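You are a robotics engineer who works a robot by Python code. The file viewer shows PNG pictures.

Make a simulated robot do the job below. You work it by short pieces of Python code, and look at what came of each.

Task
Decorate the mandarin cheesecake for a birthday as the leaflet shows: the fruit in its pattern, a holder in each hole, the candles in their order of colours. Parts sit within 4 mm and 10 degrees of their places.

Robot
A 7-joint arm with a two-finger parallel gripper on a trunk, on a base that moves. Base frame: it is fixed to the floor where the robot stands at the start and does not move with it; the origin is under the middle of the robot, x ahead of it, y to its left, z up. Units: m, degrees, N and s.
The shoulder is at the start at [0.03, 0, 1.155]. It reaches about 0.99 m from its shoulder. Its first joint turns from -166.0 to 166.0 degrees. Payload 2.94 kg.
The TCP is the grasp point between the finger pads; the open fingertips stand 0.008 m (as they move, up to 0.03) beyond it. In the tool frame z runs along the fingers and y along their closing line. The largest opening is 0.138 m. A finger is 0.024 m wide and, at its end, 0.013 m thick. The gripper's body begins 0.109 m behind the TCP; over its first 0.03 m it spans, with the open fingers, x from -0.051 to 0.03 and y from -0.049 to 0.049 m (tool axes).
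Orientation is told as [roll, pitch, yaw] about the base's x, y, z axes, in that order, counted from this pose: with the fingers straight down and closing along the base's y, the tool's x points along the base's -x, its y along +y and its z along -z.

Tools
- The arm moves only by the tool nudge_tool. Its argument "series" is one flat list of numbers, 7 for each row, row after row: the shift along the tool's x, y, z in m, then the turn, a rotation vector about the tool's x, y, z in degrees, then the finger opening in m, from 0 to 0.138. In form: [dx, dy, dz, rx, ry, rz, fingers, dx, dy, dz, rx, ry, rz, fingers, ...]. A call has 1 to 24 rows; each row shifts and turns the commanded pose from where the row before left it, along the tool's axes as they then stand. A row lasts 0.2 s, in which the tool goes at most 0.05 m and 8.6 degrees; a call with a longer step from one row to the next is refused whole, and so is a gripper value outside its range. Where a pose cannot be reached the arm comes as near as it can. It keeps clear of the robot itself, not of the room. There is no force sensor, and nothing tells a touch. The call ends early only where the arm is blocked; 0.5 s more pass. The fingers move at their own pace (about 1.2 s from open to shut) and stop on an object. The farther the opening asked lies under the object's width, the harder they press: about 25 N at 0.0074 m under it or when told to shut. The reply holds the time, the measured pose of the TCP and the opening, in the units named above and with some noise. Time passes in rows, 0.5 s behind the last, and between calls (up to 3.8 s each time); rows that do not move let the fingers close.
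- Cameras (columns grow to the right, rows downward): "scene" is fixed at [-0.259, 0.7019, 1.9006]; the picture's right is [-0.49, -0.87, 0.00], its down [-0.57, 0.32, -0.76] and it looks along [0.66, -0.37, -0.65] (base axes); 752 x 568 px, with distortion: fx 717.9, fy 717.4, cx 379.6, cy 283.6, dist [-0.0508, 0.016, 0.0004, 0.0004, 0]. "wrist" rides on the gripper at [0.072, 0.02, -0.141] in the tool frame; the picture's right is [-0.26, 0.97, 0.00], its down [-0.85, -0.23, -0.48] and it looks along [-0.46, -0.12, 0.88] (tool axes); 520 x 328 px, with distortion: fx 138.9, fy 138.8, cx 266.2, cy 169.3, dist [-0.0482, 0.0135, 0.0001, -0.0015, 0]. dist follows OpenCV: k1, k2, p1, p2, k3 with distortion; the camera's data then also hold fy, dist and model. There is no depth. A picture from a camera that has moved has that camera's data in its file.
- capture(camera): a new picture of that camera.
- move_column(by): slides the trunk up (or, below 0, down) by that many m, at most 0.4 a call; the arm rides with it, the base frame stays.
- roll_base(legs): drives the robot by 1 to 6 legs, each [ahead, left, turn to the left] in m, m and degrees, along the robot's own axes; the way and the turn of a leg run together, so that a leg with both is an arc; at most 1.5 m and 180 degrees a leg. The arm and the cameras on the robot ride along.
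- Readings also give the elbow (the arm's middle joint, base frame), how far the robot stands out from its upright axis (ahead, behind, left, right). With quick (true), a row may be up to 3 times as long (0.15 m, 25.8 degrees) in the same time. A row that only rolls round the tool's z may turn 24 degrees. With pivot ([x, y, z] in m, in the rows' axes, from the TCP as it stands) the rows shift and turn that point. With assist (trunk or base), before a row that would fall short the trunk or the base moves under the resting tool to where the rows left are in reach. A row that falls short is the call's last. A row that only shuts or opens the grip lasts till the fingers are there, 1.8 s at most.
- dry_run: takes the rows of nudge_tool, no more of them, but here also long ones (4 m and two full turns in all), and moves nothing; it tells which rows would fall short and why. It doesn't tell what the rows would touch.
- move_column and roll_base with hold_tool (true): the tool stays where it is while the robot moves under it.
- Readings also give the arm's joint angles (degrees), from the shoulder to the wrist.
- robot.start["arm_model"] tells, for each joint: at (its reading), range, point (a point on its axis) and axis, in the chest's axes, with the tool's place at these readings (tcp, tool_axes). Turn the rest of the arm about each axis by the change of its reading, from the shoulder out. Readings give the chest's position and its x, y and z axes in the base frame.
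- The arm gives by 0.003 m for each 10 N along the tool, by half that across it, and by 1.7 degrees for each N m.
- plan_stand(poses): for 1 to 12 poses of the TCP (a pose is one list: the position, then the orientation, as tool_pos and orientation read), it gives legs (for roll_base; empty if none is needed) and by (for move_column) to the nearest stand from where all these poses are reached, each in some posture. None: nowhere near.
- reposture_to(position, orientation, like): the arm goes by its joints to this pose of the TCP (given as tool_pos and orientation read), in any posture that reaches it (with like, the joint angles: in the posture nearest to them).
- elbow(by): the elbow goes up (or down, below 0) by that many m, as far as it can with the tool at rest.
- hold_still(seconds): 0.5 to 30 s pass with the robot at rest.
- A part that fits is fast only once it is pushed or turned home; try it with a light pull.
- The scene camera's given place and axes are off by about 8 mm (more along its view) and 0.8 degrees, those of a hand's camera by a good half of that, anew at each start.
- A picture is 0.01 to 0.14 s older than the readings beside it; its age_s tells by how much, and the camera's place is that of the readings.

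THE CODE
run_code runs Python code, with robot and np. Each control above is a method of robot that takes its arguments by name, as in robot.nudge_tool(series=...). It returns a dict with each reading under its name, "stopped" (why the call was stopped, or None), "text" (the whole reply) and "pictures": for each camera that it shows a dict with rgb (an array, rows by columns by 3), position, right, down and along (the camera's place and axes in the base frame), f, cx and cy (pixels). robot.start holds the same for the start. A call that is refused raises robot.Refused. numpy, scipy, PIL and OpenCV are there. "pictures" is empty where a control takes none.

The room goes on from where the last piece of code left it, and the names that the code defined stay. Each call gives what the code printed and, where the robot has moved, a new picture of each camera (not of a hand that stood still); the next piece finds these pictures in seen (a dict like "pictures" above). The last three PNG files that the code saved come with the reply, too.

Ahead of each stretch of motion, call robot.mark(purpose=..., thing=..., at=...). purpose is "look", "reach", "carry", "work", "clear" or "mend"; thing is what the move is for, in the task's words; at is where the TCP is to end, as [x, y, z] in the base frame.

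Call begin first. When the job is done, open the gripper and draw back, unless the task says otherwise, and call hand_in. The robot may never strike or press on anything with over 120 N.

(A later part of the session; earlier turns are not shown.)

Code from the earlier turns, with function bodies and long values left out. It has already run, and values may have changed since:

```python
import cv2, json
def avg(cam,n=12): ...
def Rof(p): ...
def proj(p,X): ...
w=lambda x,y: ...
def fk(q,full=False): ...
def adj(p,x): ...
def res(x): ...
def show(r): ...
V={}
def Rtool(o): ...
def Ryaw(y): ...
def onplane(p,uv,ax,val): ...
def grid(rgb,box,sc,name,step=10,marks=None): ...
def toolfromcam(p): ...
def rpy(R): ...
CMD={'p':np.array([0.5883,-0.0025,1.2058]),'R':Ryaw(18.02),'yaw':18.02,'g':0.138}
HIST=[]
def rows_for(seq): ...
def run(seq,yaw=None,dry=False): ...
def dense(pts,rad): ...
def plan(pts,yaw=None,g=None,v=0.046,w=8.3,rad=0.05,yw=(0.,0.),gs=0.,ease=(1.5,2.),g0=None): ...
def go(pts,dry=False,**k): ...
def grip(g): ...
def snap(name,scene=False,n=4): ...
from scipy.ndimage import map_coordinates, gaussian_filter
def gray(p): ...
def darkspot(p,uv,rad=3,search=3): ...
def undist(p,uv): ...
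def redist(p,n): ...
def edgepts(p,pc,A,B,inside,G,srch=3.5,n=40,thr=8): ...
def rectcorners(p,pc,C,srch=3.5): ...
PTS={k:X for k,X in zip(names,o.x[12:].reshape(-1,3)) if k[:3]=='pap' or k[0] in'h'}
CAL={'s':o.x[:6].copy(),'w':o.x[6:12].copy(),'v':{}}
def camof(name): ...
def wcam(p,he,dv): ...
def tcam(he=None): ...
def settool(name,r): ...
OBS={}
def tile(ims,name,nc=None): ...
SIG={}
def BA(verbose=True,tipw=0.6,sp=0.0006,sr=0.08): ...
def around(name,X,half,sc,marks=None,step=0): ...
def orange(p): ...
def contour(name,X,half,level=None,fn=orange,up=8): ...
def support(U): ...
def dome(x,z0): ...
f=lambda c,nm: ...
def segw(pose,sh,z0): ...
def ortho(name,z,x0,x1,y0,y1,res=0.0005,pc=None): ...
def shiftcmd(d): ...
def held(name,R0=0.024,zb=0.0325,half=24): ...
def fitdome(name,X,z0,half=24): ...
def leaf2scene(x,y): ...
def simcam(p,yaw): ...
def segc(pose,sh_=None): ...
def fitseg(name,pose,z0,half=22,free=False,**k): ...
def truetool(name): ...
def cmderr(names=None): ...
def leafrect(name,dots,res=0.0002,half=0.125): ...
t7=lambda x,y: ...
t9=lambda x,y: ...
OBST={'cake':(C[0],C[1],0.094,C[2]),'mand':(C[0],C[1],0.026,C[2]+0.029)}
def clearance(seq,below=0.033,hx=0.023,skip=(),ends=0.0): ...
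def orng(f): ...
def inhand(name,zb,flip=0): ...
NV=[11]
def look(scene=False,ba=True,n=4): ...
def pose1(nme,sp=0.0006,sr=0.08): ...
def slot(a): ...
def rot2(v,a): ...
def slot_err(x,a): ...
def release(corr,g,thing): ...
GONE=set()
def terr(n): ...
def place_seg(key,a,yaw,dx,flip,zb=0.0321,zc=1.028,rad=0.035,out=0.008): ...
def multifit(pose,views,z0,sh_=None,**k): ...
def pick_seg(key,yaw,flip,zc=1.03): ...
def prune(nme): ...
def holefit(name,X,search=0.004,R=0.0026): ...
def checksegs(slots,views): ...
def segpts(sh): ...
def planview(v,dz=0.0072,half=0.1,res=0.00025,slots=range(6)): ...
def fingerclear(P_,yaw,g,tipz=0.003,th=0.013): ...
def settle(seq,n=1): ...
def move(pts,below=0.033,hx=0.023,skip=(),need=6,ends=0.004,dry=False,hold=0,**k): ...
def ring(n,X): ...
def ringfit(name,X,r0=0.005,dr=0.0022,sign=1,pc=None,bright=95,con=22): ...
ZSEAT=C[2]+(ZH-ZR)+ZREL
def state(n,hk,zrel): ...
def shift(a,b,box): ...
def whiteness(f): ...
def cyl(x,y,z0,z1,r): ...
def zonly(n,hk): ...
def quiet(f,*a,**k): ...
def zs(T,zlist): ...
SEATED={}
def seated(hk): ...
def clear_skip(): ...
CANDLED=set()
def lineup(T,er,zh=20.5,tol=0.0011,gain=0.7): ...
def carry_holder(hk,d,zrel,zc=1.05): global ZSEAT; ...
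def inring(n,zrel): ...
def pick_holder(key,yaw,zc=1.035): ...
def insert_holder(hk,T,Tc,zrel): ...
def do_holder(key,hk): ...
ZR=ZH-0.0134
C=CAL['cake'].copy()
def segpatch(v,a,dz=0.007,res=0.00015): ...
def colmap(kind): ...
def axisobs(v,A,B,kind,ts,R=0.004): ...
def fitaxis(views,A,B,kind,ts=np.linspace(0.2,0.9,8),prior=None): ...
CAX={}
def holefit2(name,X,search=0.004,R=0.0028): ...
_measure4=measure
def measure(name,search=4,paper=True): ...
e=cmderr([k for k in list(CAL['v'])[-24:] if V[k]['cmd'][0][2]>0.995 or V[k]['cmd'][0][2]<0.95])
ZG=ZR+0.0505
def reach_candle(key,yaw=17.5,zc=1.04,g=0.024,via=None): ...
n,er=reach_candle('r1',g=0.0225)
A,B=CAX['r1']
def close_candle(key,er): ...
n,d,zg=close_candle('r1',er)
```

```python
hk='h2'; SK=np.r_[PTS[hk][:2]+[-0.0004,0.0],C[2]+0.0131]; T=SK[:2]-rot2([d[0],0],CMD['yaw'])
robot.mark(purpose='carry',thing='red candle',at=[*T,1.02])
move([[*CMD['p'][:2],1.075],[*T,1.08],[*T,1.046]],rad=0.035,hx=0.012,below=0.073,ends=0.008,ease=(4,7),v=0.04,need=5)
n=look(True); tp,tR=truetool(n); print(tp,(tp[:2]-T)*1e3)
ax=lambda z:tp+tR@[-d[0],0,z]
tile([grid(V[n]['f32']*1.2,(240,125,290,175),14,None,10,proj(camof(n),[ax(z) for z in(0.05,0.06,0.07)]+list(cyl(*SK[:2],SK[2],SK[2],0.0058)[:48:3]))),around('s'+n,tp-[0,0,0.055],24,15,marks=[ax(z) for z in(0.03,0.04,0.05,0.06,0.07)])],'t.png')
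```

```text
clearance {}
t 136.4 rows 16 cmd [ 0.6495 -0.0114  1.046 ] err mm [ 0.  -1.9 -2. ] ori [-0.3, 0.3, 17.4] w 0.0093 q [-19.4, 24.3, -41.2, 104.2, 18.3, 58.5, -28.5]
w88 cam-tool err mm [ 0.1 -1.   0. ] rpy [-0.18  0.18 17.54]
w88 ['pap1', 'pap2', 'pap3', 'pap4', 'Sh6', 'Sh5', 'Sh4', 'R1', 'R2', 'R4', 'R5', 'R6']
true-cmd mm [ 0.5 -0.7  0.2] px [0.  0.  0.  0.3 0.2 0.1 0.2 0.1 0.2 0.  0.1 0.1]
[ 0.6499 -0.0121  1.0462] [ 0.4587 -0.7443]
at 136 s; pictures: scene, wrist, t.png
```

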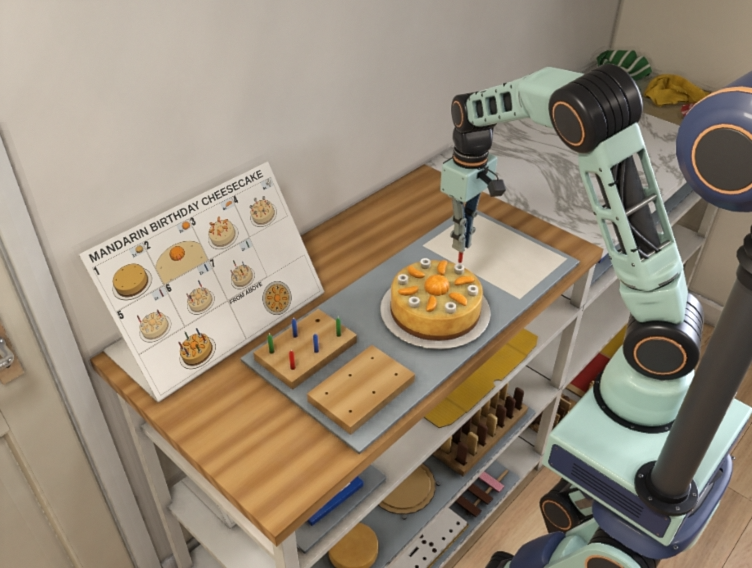

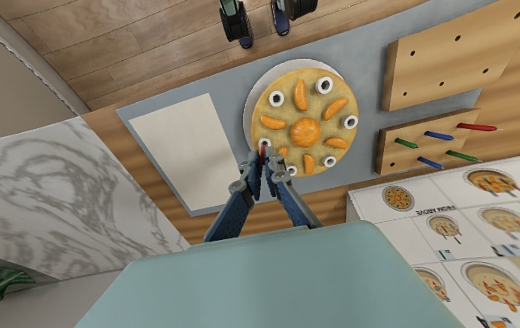

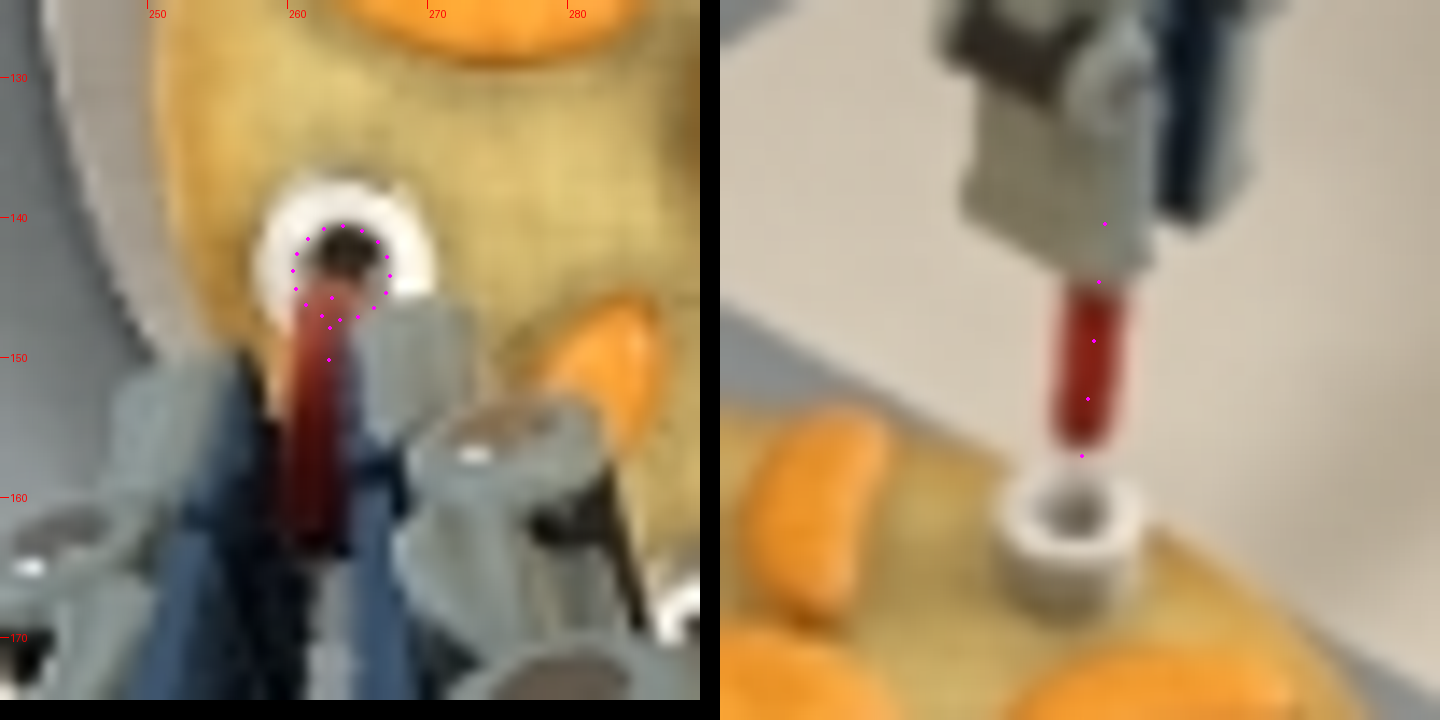

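```python
SINCE={'h3':53,'h6':61,'h5':67,'h2':73,'h1':79,'h4':86}
def sockets():
    for hk in SEATED:
        if hk in CANDLED: continue
        E=[]
        for i in range(SINCE[hk],NV[0]+1):
            v='w%d'%i
            if v not in CAL['v'] or len(OBS.get(v,[]))<5: continue
            X=np.r_[PTS[hk][:2],C[2]+0.0131]; pc=camof(v); dv=X-pc['position']
            if np.hypot(*dv[:2])>0.9*abs(dv[2]): continue
            a=ringfit(v,X,r0=0.0058,bright=140,con=30)
            if a and a[2]<0.00025 and a[3]>31: E.append(a[0][:2]-PTS[hk][:2])
        a=ringfit('s'+n,np.r_[PTS[hk][:2],C[2]+0.0131],r0=0.0053) if 's'+n in V else None
        print(hk,len(E),(np.mean(E,0)*1e3).round(2) if E else None,(np.std(E,0)*1e3).round(2) if E else None,'scene',None if a is None else ((a[0][:2]-PTS[hk][:2])*1e3).round(1))
        if E: SOCK[hk]=np.r_[PTS[hk][:2]+np.mean(E,0),C[2]+0.0131]
SOCK={}; sockets()
print(ringfit(n,SK,r0=0.0105,sign=-1,bright=150))
```

```text
h3 0 None None scene [ 0.1 -0.3]
h6 14 [-0.22 -0.21] [0.18 0.19] scene [-1.  -0.5]
h5 10 [-0.31  0.23] [0.08 0.07] scene [-1.2 -0. ]
h2 0 None None scene [-2.1  0.7]
h1 0 None None scene [-1.1 -0.1]
h4 1 [-0.01 -0.45] [0. 0.] scene [-0.9 -0.5]
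(array([ 0.6488, -0.0113,  0.9678]), np.float64(0.010634489771248931), np.float64(0.0001499417633973859), np.int64(24))
at 136 s; pictures: none, as the robot has not moved
```

```python
for hk_,o_ in {'h2':(-0.6,0.1),'h1':(-0.7,-0.1),'h3':(0.25,-0.25),'h4':(0.15,-0.2)}.items(): SOCK[hk_]=np.r_[PTS[hk_][:2]+np.array(o_)*1e-3,C[2]+0.0131]
for hk_ in SOCK: PTS['S'+hk_]=SOCK[hk_].copy()
def foot(n,d,zg):
    tp,tR=truetool(n); return tp+tR@[-d[0],0,zg+0.015]
def fstate(n,hk,d,zg):
    f=foot(n,d,zg); e=f-SOCK[hk]; print('   foot-socket mm',(e*1e3).round(2),'cmd %.1f'%((CMD['p'][2]-ZSEAT)*1e3),'w',HIST[-1][2]['gripper_width'],len(OBS.get(n,[]))); return e
ZSEAT=SOCK[hk][2]+zg+0.015   # TCP height at which the foot is level with the rim
e=fstate(n,hk,d,zg); Tc=CMD['p'][:2]-0.7*e[:2]
zs(Tc,[9,5.5,3,2.5]); n=quiet(look); e=fstate(n,hk,d,zg)
if np.linalg.norm(e[:2])<0.001:
    Tc=Tc-0.6*e[:2]; CANDLED.add(hk); zs(Tc,[0.5,-2,-4.5]); n=quiet(look,True); e=fstate(n,hk,d,zg)
    tp,tR=truetool(n)
    tile([grid(V[n]['f32']*1.2,(240,125,290,175),14,None,10),around('s'+n,tp-[0,0,0.055],24,15)],'t.png')
```

```text
foot-socket mm [ 0.49 -1.1  12.99] cmd 12.8 w 0.0093 12
   foot-socket mm [-0.73 -0.17  2.08] cmd 2.5 w 0.0093 13
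   foot-socket mm [-0.3  -0.07 -4.85] cmd -4.5 w 0.0093 12
at 138 s; pictures: scene, wrist, t.png
```

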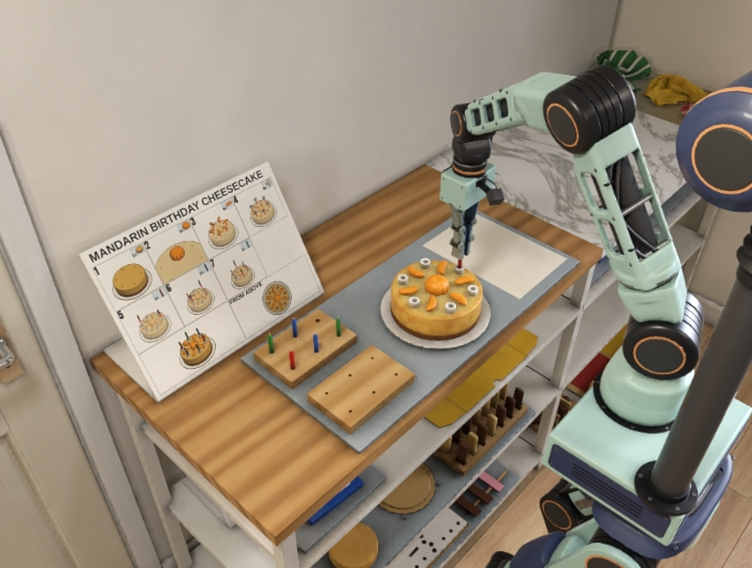

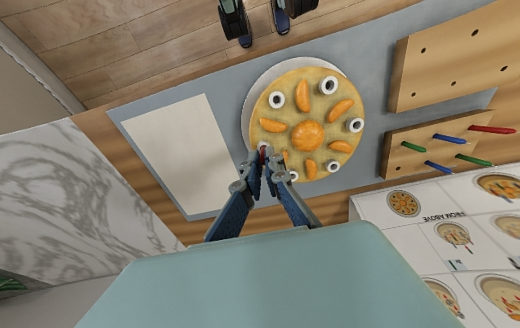

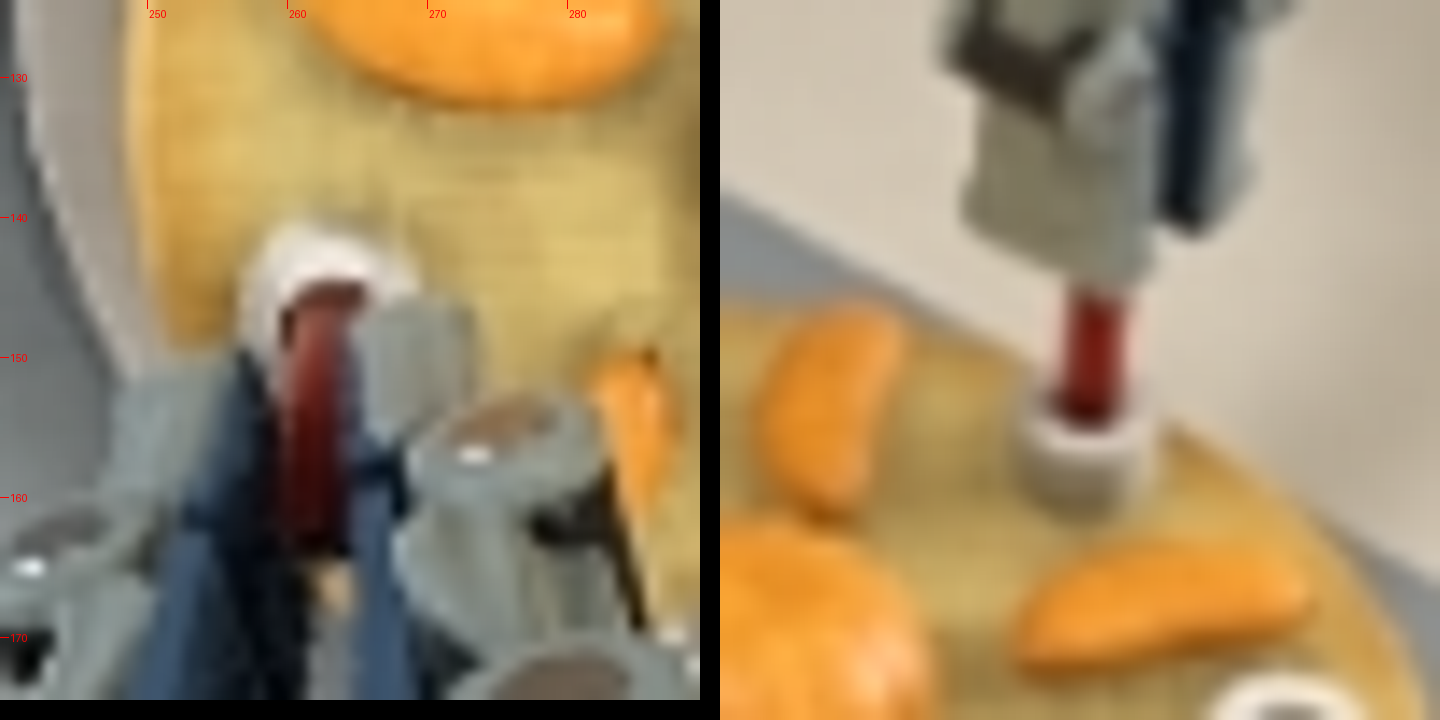

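```python
robot.mark(purpose='work',thing='red candle',at=[*Tc,ZSEAT-0.010])
nref=n
for zl in ([-7.5,-10.5,-12.5],[-14.5,-16]):
    zs(Tc,zl); n=quiet(look); e=fstate(n,hk,d,zg); print(shift(nref,n,(259,152,265,166)))
    if e[2]-(CMD['p'][2]-ZSEAT)>0.0035: break
V['s'+n]=avg('scene',4)[0]; tp,tR=truetool(n)
tile([grid(V[n]['f32']*1.2,(240,125,290,175),14,None,10),around('s'+n,tp-[0,0,0.055],24,15)],'t.png')
```

```text
foot-socket mm [ 0.15  0.05 -9.14] cmd -12.5 w 0.0093 12
[-0.01 -0.  ]
   foot-socket mm [ 0.43  0.05 -9.23] cmd -16.0 w 0.0093 12
[-0.05  0.03]
at 140 s; pictures: scene, wrist, t.png
```

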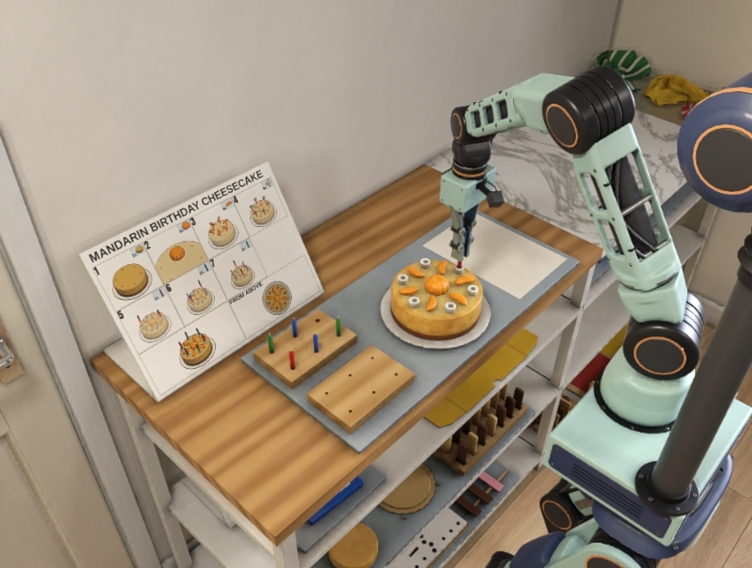

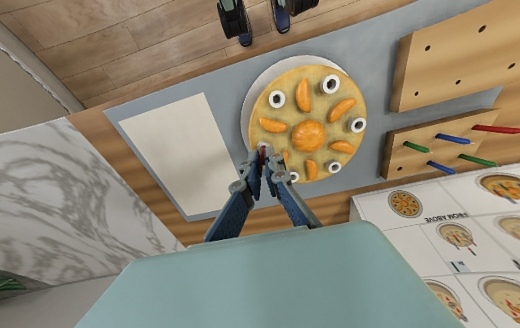

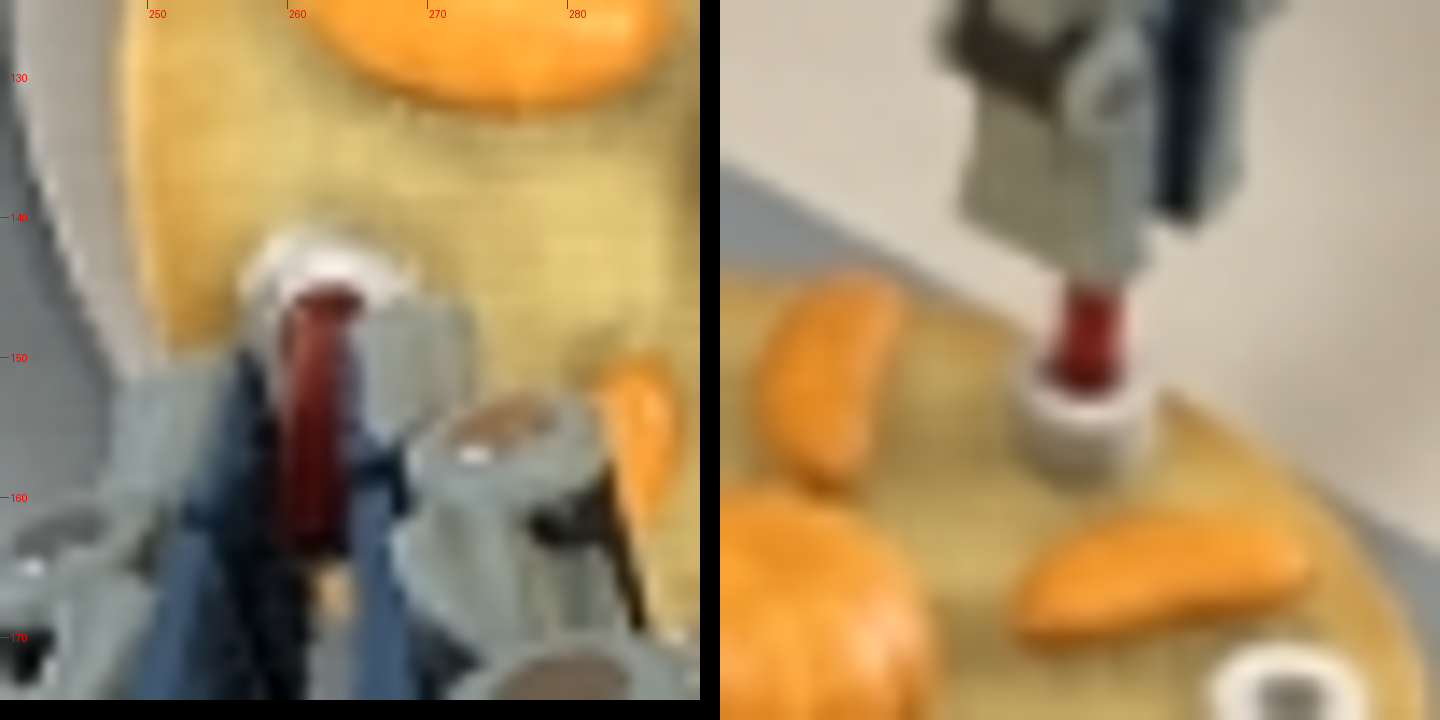

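```python
npress=n
for zl in ([-12,-8.6],[-7.0]):
    zs(Tc,zl); n=quiet(look,True,n=6); e=fstate(n,hk,d,zg); print('candle in hand',shift(npress,n,(259,152,265,166)),'holder in wrist',shift(npress,n,(257,140,268,146)),'holder in scene',shift('s'+npress,'s'+n,(453,268,466,276)),'finger in scene',shift('s'+npress,'s'+n,(450,240,470,255)))
    if e[2]>-0.0086: break
```

```text
foot-socket mm [-0.19 -0.68 -8.38] cmd -8.6 w 0.0093 12
candle in hand [-0.06  0.03] holder in wrist [0.  0.3] holder in scene [0.05 0.01] finger in scene [ 0.4  -0.27]
at 141 s; pictures: scene, wrist
```

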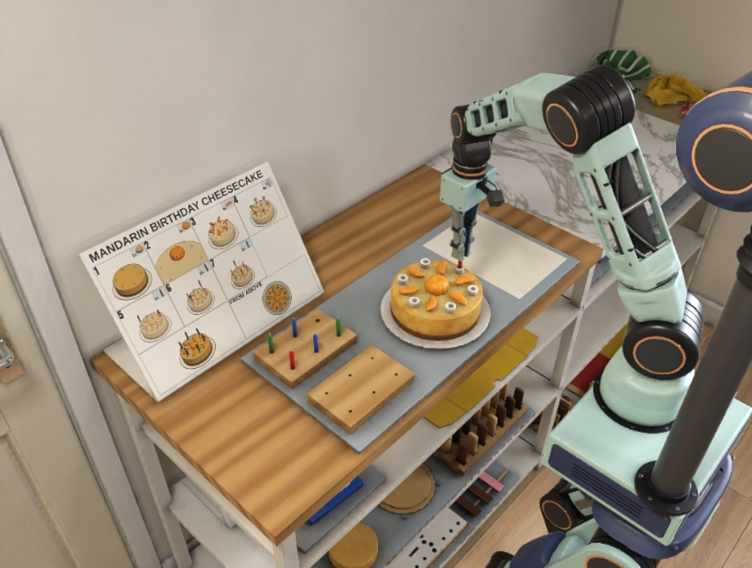

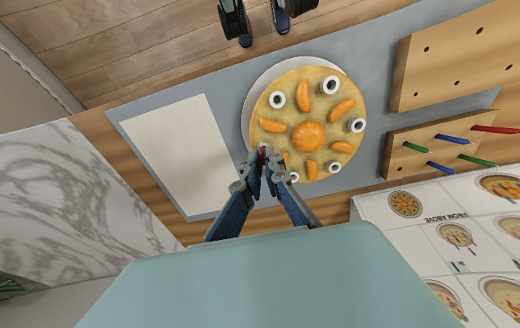

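```python
robot.mark(purpose='mend',thing='red candle',at=[*Tc,ZSEAT-0.0092])
zs(Tc,[-4,1,3.5]); n=quiet(look); e=fstate(n,hk,d,zg)
assert np.linalg.norm(e[:2])<0.0013
Tc=Tc-0.6*e[:2]
zs(Tc,[0.5,-3,-7,-11,-14,-14]); n=quiet(look); e=fstate(n,hk,d,zg)
def let_go(Tc,thing,e):
    p=np.r_[Tc,ZSEAT-0.0096]; robot.mark(purpose='clear',thing=thing,at=list(p))
    quiet(run,[(p,CMD['R'],CMD['g']),(p,CMD['R'],0.0225)]); n=quiet(look,True); tp,tR=truetool(n); print('released; tool-socket',((tp[:2]-SOCK[hk][:2])*1e3).round(1))
    OBST['K'+hk]=(*SOCK[hk][:2],0.007,SOCK[hk][2]+0.057); m=[SOCK[hk]+[0,0,z] for z in(0,0.02,0.046,0.057)]
    tile([grid(V[n]['f32']*1.2,(240,130,290,180),12,None,10,proj(camof(n),m)),around('s'+n,SOCK[hk]+[0,0,0.02],25,12,marks=m)],'t.png'); return n
assert -0.0102<e[2]<-0.0085
n=let_go(Tc,'red candle',e)
```

```text
foot-socket mm [-0.41  0.93  3.31] cmd 3.5 w 0.0093 13
   foot-socket mm [ 0.73 -0.45 -9.32] cmd -14.0 w 0.0093 11
released; tool-socket [0.3 0.6]
at 144 s; pictures: scene, wrist, t.png
```

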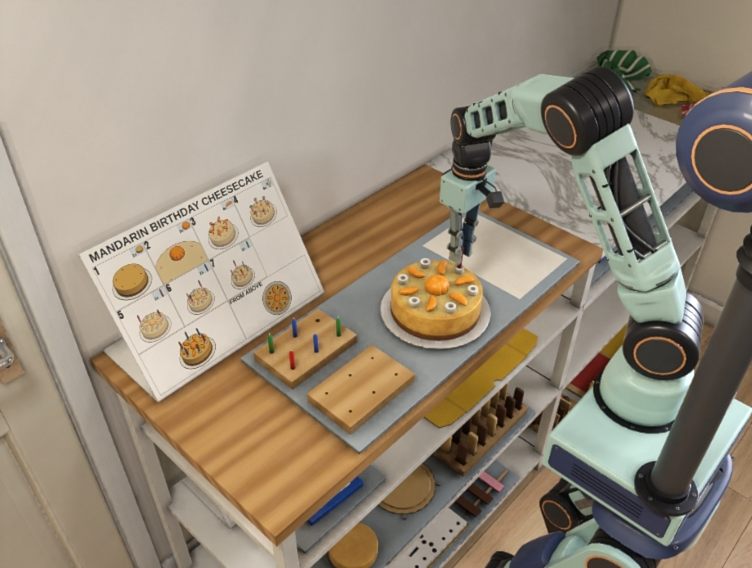

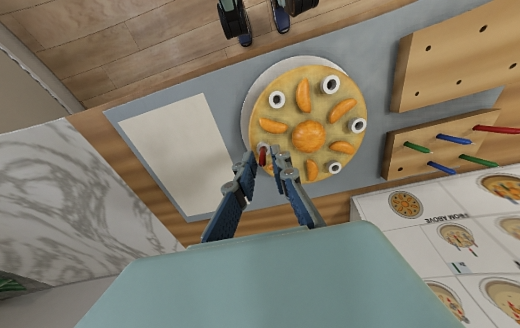

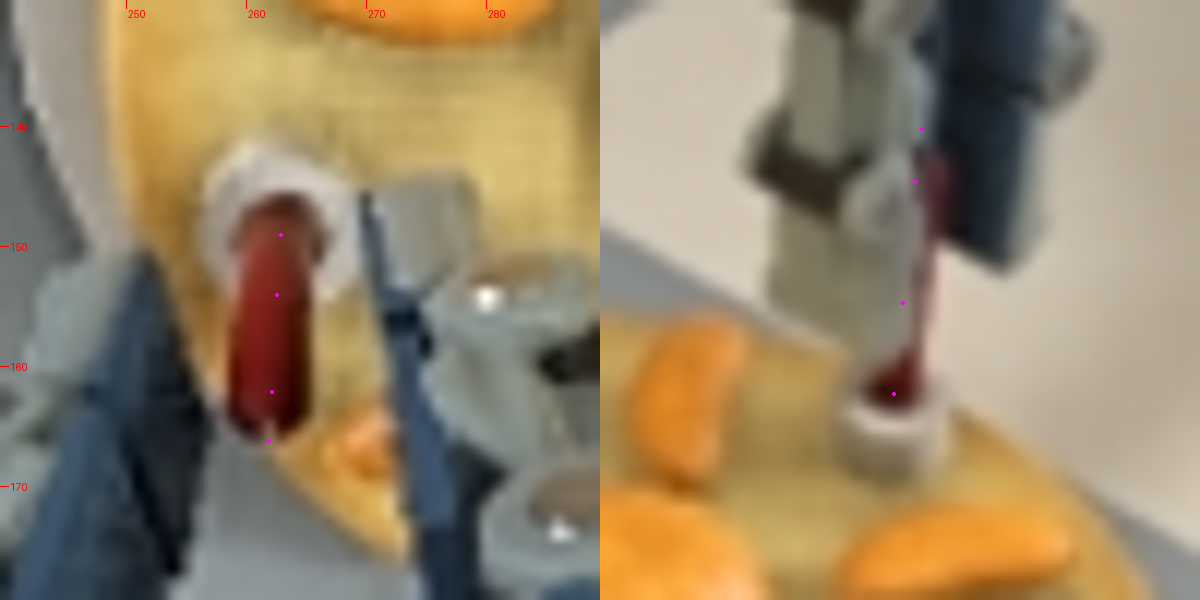

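```python
NAME={'r':'red candle','b':'blue candle','g':'green candle'}; LEFT=['r2','b1','b2','g1','g2']
def refit_rack():
    V['sx']=avg('scene',6)[0]; vs=['sx']+['w%d'%i for i in range(NV[0]-3,NV[0]+1) if 'w%d'%i in CAL['v']]; D={}
    for k in LEFT:
        A,B=CAX[k]
        try: A2,B2,wd,no,v_,e=fitaxis(vs,A,B,k[0]); D[k]=((A2+B2)/2-(A+B)/2)[:2]; print(k,'moved',(D[k]*1e3).round(1),'lean',((B2-A2)[:2]*1e3).round(1),len(v_),end='; ')
        except Exception as ex: print(k,'?',end='; ')
    print(); return D
def reach_candle(key,yaw=17.5,zc=1.095,via=None):
    A,B=CAX[key]; P_=(A+B)[:2]/2
    robot.mark(purpose='reach',thing=NAME[key[0]],at=[*P_,ZG])
    move([[*CMD['p'][:2],zc]]+(via or [])+[[*P_,1.04],[*P_,ZG]],yaw=yaw,yw=(0.05,0.05),rad=0.035,hx=0.012,below=0.03,ends=0.006,ease=(2.5,6),need=5,skip=['c'+key])
    n=quiet(look); tp,tR=truetool(n); er=P_-tp[:2]; print('candle-tool',(rot2(er,-yaw)*1e3).round(1),'z',tp[2].round(4),list(OBS.get(n,[])))
    im=grid(V[n]['f32']*1.3,(243,135,283,175),12,None,10,proj(camof(n),[A+[0,0,z] for z in(0,0.04,0.045,0.051)]+list(cyl(*A[:2],ZR,ZR,0.005)[:48:4])))
    return n,er,im
D=refit_rack()
n,er,im=reach_candle('r2'); im.save('t.png')
```

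```text
r2 moved [ 0.1 -0.1] lean [ 0.1 -0.1] 5; b1 moved [-0.1 -0.1] lean [-0.7  0.1] 5; b2 moved [0.  0.1] lean [0.1 0.3] 5; g1 moved [-0.  -0.1] lean [-0.1  0.4] 5; g2 moved [0.  0.1] lean [0.1 0.2] 5; 
clearance {}
t 147.9 rows 16 cmd [0.6076 0.3854 0.9609] err mm [-1.2  0.4  0.3] ori [-0.1, 0.0, 17.6] w 0.023 q [-45.7, 49.5, -30.1, 74.4, 25.2, 62.7, 13.5]
candle-tool [ 1.2 -1.4] z 0.9609 ['Sh5', 'Sh4', 'R1', 'R2', 'R3', 'R4', 'R5', 'R6']
at 148 s; pictures: scene, wrist, t.png
```

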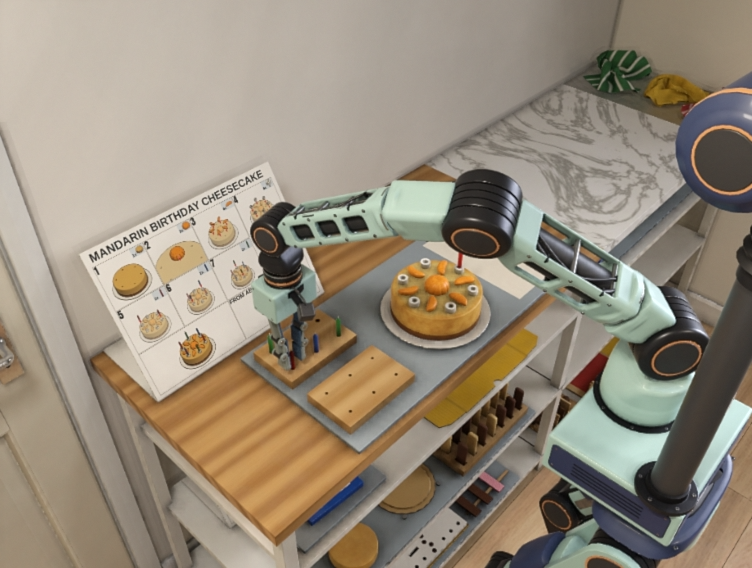

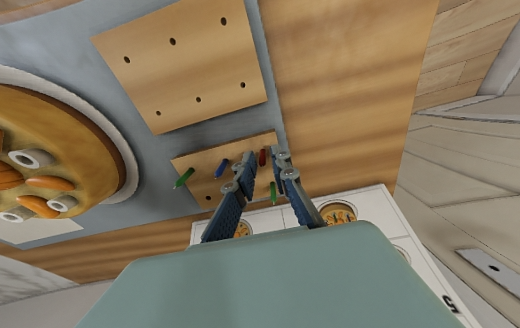

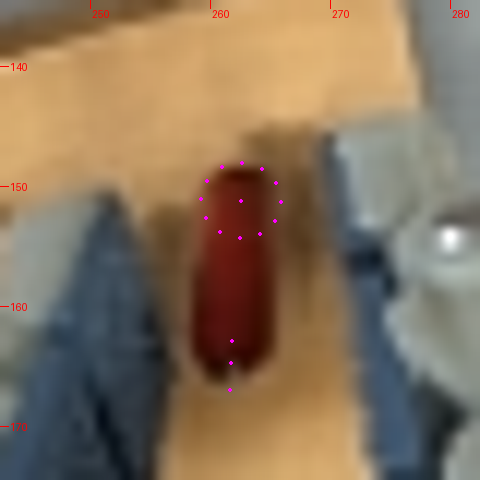

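```python
def put_candle(key,hk_,d,zg,zc=1.08,via=None,zc2=None):
    global ZSEAT,hk
    hk=hk_; LEFT.remove(key); ZSEAT=SOCK[hk][2]+zg+0.015; T=SOCK[hk][:2]-rot2([d[0],0],CMD['yaw']); nm=NAME[key[0]]
    robot.mark(purpose='carry',thing=nm,at=[*T,ZSEAT-0.0092])
    move([[*CMD['p'][:2],zc]]+(via or [])+[[*T,zc2 or zc],[*T,ZSEAT+0.0055]],rad=0.035,hx=0.012,below=0.067,ends=0.008,ease=(4,8),v=0.042,need=8,skip=['S'+hk])
    n=quiet(look,True); e=fstate(n,hk,d,zg); f=foot(n,d,zg); tp=truetool(n)[0]
    ob=axisobs('s'+n,f,f+[0,0,0.02],key[0],[0.3,0.5,0.7]); lat=[float(o[1][:2]@(o[0][:2]-f[:2]))*1e3 for o in ob]; print('   scene: foot off by',np.round(lat,1))
    assert not lat or abs(np.median(lat))<1.3
    Tc=CMD['p'][:2]; zh=3.0
    for it in range(3):
        if np.linalg.norm(e[:2])<0.001: break
        Tc=Tc-0.6*e[:2]; zs(Tc,[zh+0.5,zh]); n=quiet(look); e=fstate(n,hk,d,zg); zh-=0.3
    assert np.linalg.norm(e[:2])<0.0012
    Tc=Tc-0.5*e[:2]; CANDLED.add(hk); z0=(CMD['p'][2]-ZSEAT)*1e3
    zs(Tc,[z0-2,(z0-6.5)/2,-4.5]); n=quiet(look); e=fstate(n,hk,d,zg); assert e[2]<-0.003,'blocked'
    Tc=Tc-0.5*e[:2]; robot.mark(purpose='work',thing=nm,at=[*Tc,ZSEAT-0.0092])
    zs(Tc,[-8,-11.5,-14,-14]); n=quiet(look); e=fstate(n,hk,d,zg); assert -0.0105<e[2]<-0.0083,'depth'
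    return let_go(Tc,nm,e)
n,d,zg=close_candle('r2',er)
n=put_candle('r2','h5',d,zg)
```

```text
closed: candle-tool [ 0.6 -0.3] z 0.961 w 0.0091 ['Sh5', 'R1', 'R2', 'R3', 'R4', 'R5', 'R6']
clearance {}
t 152.2 rows 16 cmd [0.6058 0.1239 1.0389] err mm [ 2.4  0.6 -0.7] ori [-0.1, 0.1, 17.6] w 0.0091 q [-36.1, 22.4, -38.7, 107.0, 16.4, 56.2, -9.1]
   foot-socket mm [1.01 0.45 5.49] cmd 5.5 w 0.0091 12
   scene: foot off by [ 0.1 -0.2 -0.1]
   foot-socket mm [-0.37  0.51  2.5 ] cmd 3.0 w 0.0091 13
   foot-socket mm [-0.45 -1.12 -4.72] cmd -4.5 w 0.0091 13
   foot-socket mm [ 0.48 -0.11 -9.25] cmd -14.0 w 0.0091 13
released; tool-socket [-0.7  0.2]
at 155 s; pictures: scene, wrist, t.png
```

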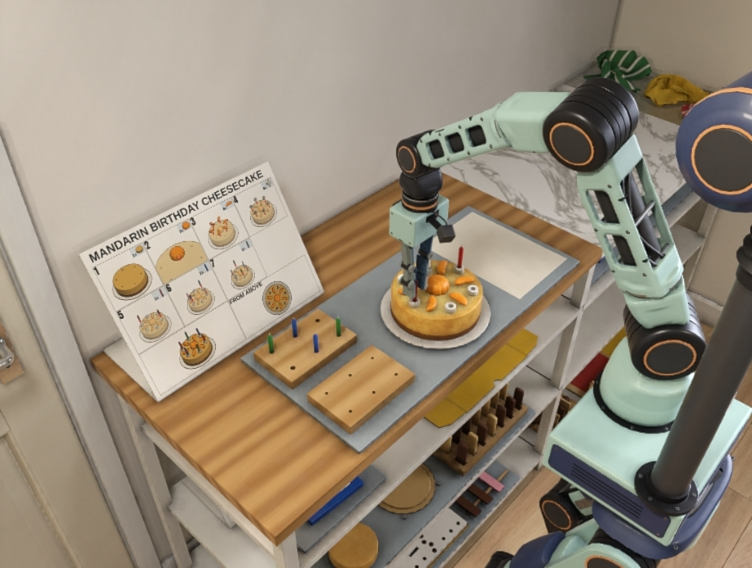

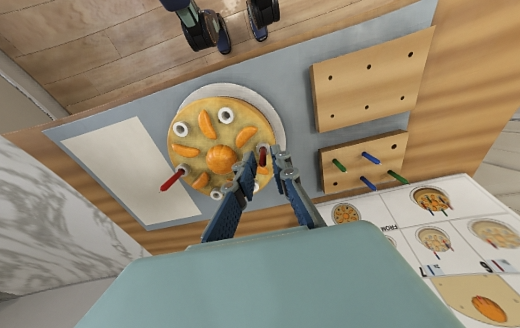

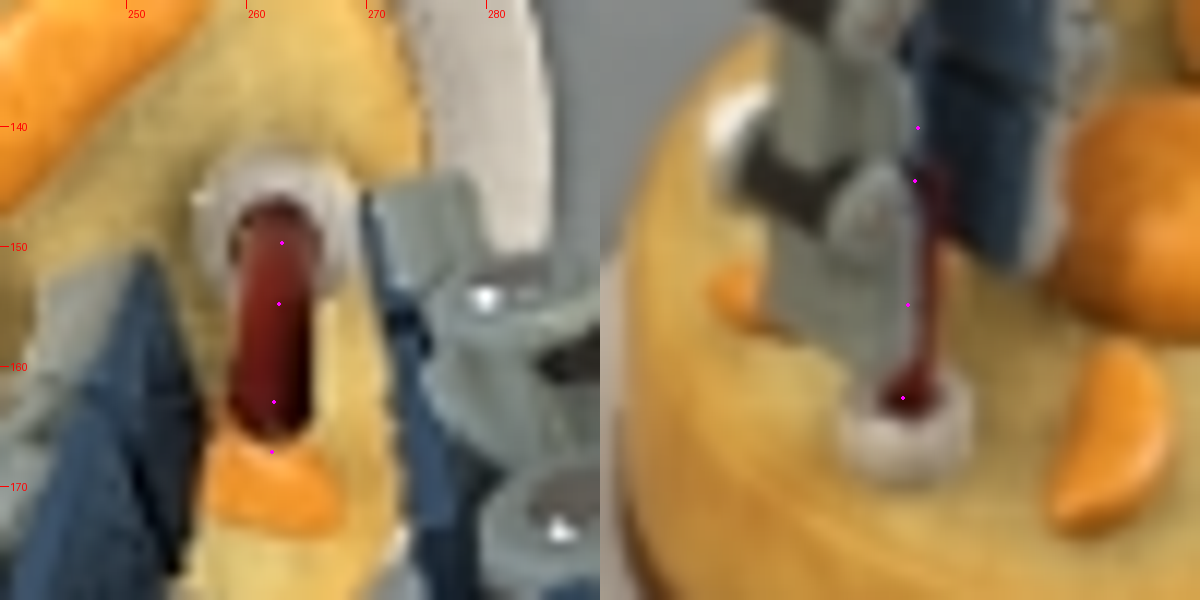

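```python
def do_candle(key,hk_,via1=None,via2=None,zc=1.08,zc2=None):
    D=refit_rack(); m=np.median(list(D.values()),0); assert np.linalg.norm(D.get(key,m))<0.002
    if np.linalg.norm(m)>0.0003:
        for k in LEFT: CAX[k]=(CAX[k][0]+np.r_[m,0],CAX[k][1]+np.r_[m,0])
    n,er,im=reach_candle(key,via=via1); im.save('a.png')
    ob=axisobs('w%d'%NV[0],*CAX[key],key[0],[0.3,0.5,0.7]); print('wrist check',[round(float(o[1][:2]@(o[0][:2]-CAX[key][1][:2]))*1e3,1) for o in ob])
    n,d,zg=close_candle(key,er); return put_candle(key,hk_,d,zg,zc=zc,via=via2,zc2=zc2)
n=do_candle('b1','h3')
```

```text
b1 moved [-0.1 -0.1] lean [-0.2 -0.1] 5; b2 moved [0.  0.1] lean [0.2 0.2] 5; g1 moved [-0.1 -0.2] lean [0.2 0.4] 5; g2 moved [-0.  0.] lean [0.3 0.1] 5; 
clearance {}
t 158.1 rows 12 cmd [0.6829 0.3461 0.9609] err mm [ 0.1  0.6 -0.2] ori [-0.1, 0.0, 17.5] w 0.0228 q [-36.1, 54.4, -30.3, 65.0, 26.4, 67.1, 6.9]
candle-tool [0.1 0.6] z 0.9611 []
wrist check [-0.7, -0.4, 0.1]
closed: candle-tool [0.2 0.6] z 0.9611 w 0.0093 []
clearance {}
t 162.9 rows 17 cmd [0.6974 0.0405 1.0391] err mm [ 0.3 -0.7 -0.7] ori [-0.1, 0.0, 17.5] w 0.0093 q [-19.3, 32.2, -38.1, 93.1, 21.8, 62.3, -24.3]
   foot-socket mm [-0.83 -0.43  4.73] cmd 5.5 w 0.0093 10
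   scene: foot off by []
   foot-socket mm [ 0.57 -0.03 -4.48] cmd -4.5 w 0.0093 9
   foot-socket mm [-0.51  0.49 -9.17] cmd -14.0 w 0.0093 9
released; tool-socket [-1.   0.4]
at 165 s; pictures: scene, wrist, a.png, t.png
```

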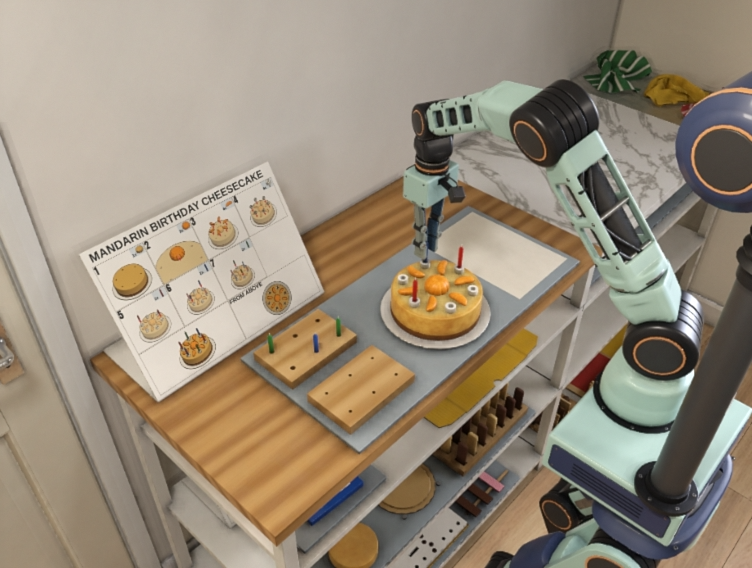

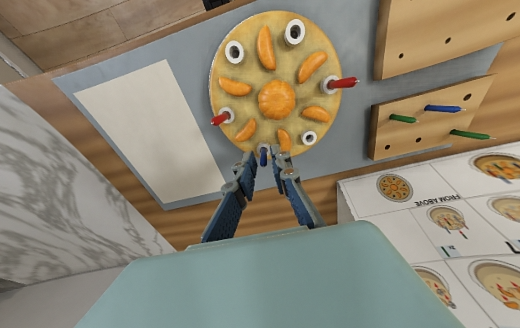

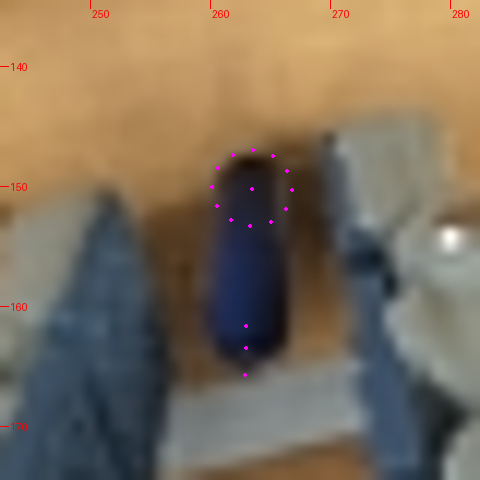

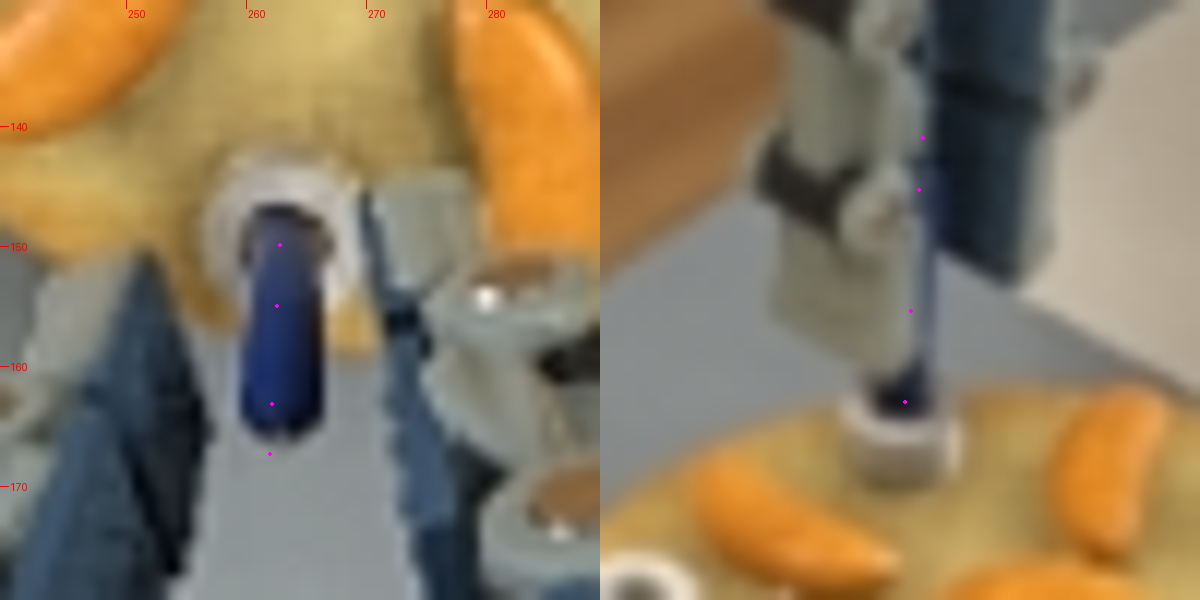

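```python
n=do_candle('b2','h6',via2=[[0.562,0.165,1.08]])
```

```text
b2 moved [-0.   0.1] lean [0.  0.4] 5; g1 moved [ 0.  -0.1] lean [0.2 0.2] 5; g2 moved [-0.1  0.1] lean [0.  0.4] 5; 
clearance {}
t 168.6 rows 14 cmd [0.6257 0.328  0.9609] err mm [-1.6 -0.6 -0.5] ori [-0.1, -0.1, 17.5] w 0.0228 q [-42.1, 45.6, -30.4, 82.4, 24.9, 58.7, 6.8]
candle-tool [1.1 0.2] z 0.9598 ['Sh4', 'R1', 'R2', 'R4', 'R5', 'R6']
wrist check [-0.6, 0.0, 0.0]
closed: candle-tool [1.5 0.3] z 0.9599 w 0.0091 ['R1', 'R2', 'R4', 'R5', 'R6']
clearance {}
t 172.9 rows 16 cmd [0.5571 0.0708 1.0378] err mm [ 1.1 -0.4 -0.2] ori [-0.1, 0.1, 17.5] w 0.0091 q [-39.5, 13.1, -44.1, 119.5, 11.5, 51.8, -10.4]
   foot-socket mm [0.4  0.1  6.29] cmd 5.5 w 0.0091 11
   scene: foot off by [-0.9 -0.7 -0.5]
   foot-socket mm [-0.33 -0.83 -4.25] cmd -4.5 w 0.0091 11
   foot-socket mm [-0.85  0.07 -9.1 ] cmd -14.0 w 0.0091 11
released; tool-socket [-2.2 -0.3]
at 176 s; pictures: scene, wrist, a.png, t.png
```

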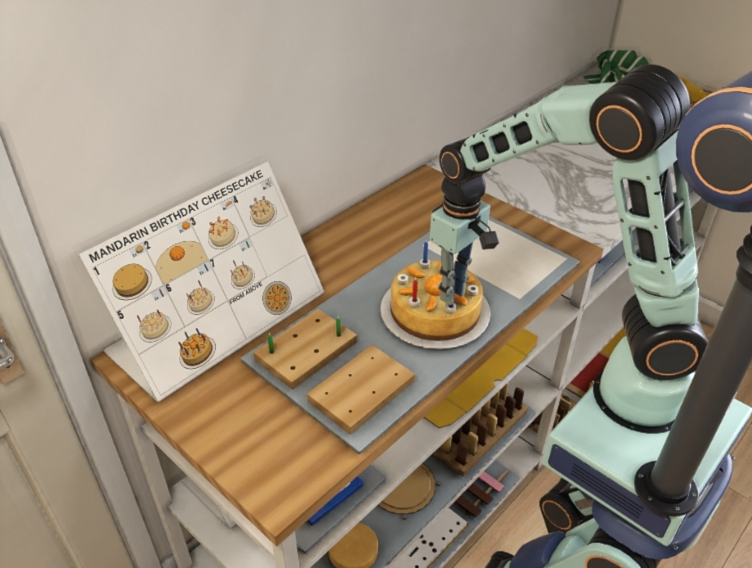

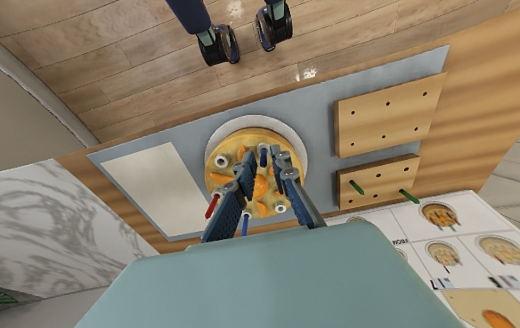

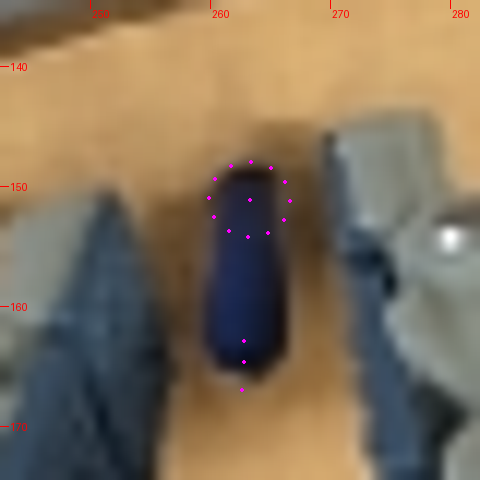

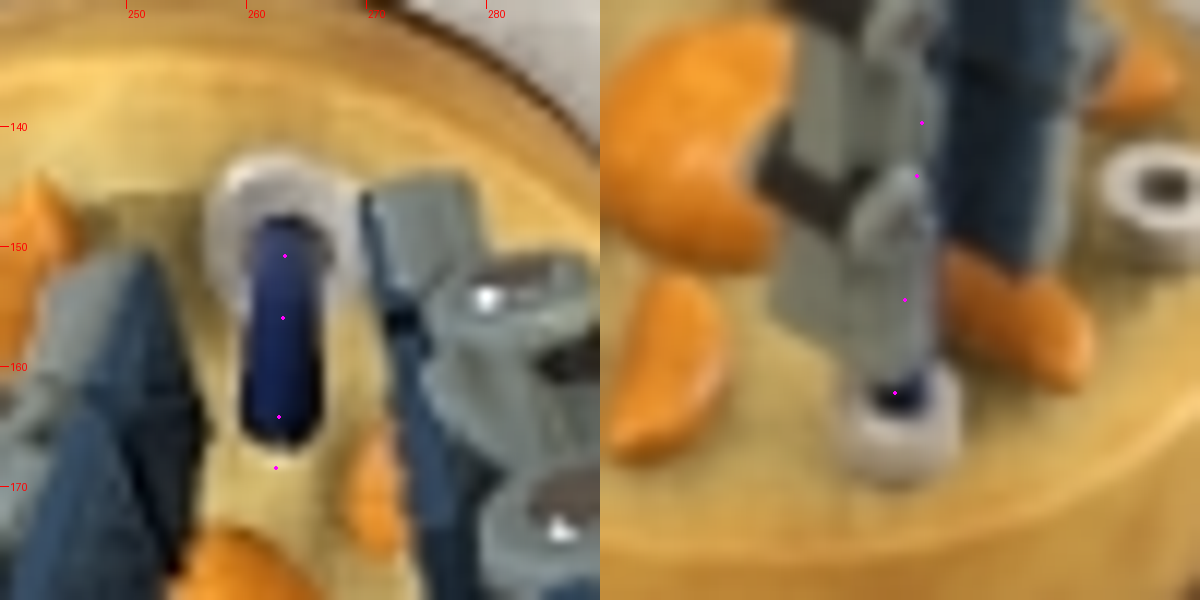

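```python
n=do_candle('g2','h1',via2=[[0.668,0.105,1.085]],zc=1.082,zc2=1.085)
```

```text
g1 moved [-0.  -0.2] lean [0.5 0.1] 5; g2 moved [ 0. -0.] lean [0.3 0.3] 5; 
clearance {}
t 178.4 rows 12 cmd [0.644  0.271  0.9609] err mm [-1.1 -1.  -1.4] ori [-0.2, 0.1, 17.5] w 0.0227 q [-38.3, 42.8, -31.7, 87.9, 25.3, 56.6, 0.0]
candle-tool [2.4 0.1] z 0.9606 ['Sh4', 'R1', 'R4', 'R5', 'R6']
wrist check [0.3, 0.3]
closed: candle-tool [-0.2 -0.5] z 0.9606 w 0.0092 ['Sh4', 'R4', 'R5', 'R6']
clearance {}
t 183.0 rows 17 cmd [0.5797 0.0038 1.0386] err mm [-1.1 -1.3 -1.4] ori [-0.1, 0.0, 17.5] w 0.0092 q [-29.7, 14.3, -45.3, 118.4, 12.8, 52.1, -22.1]
   foot-socket mm [-1.16 -1.16  4.11] cmd 5.5 w 0.0092 11
   scene: foot off by [-0.3 -0.1  0.1]
   foot-socket mm [0.07 0.02 3.13] cmd 3.0 w 0.0092 11
   foot-socket mm [ 1.2  -0.59 -5.68] cmd -4.5 w 0.0092 11
   foot-socket mm [ 0.75  0.06 -9.29] cmd -14.0 w 0.0092 11
released; tool-socket [0.5 1.4]
at 186 s; pictures: scene, wrist, a.png, t.png
```

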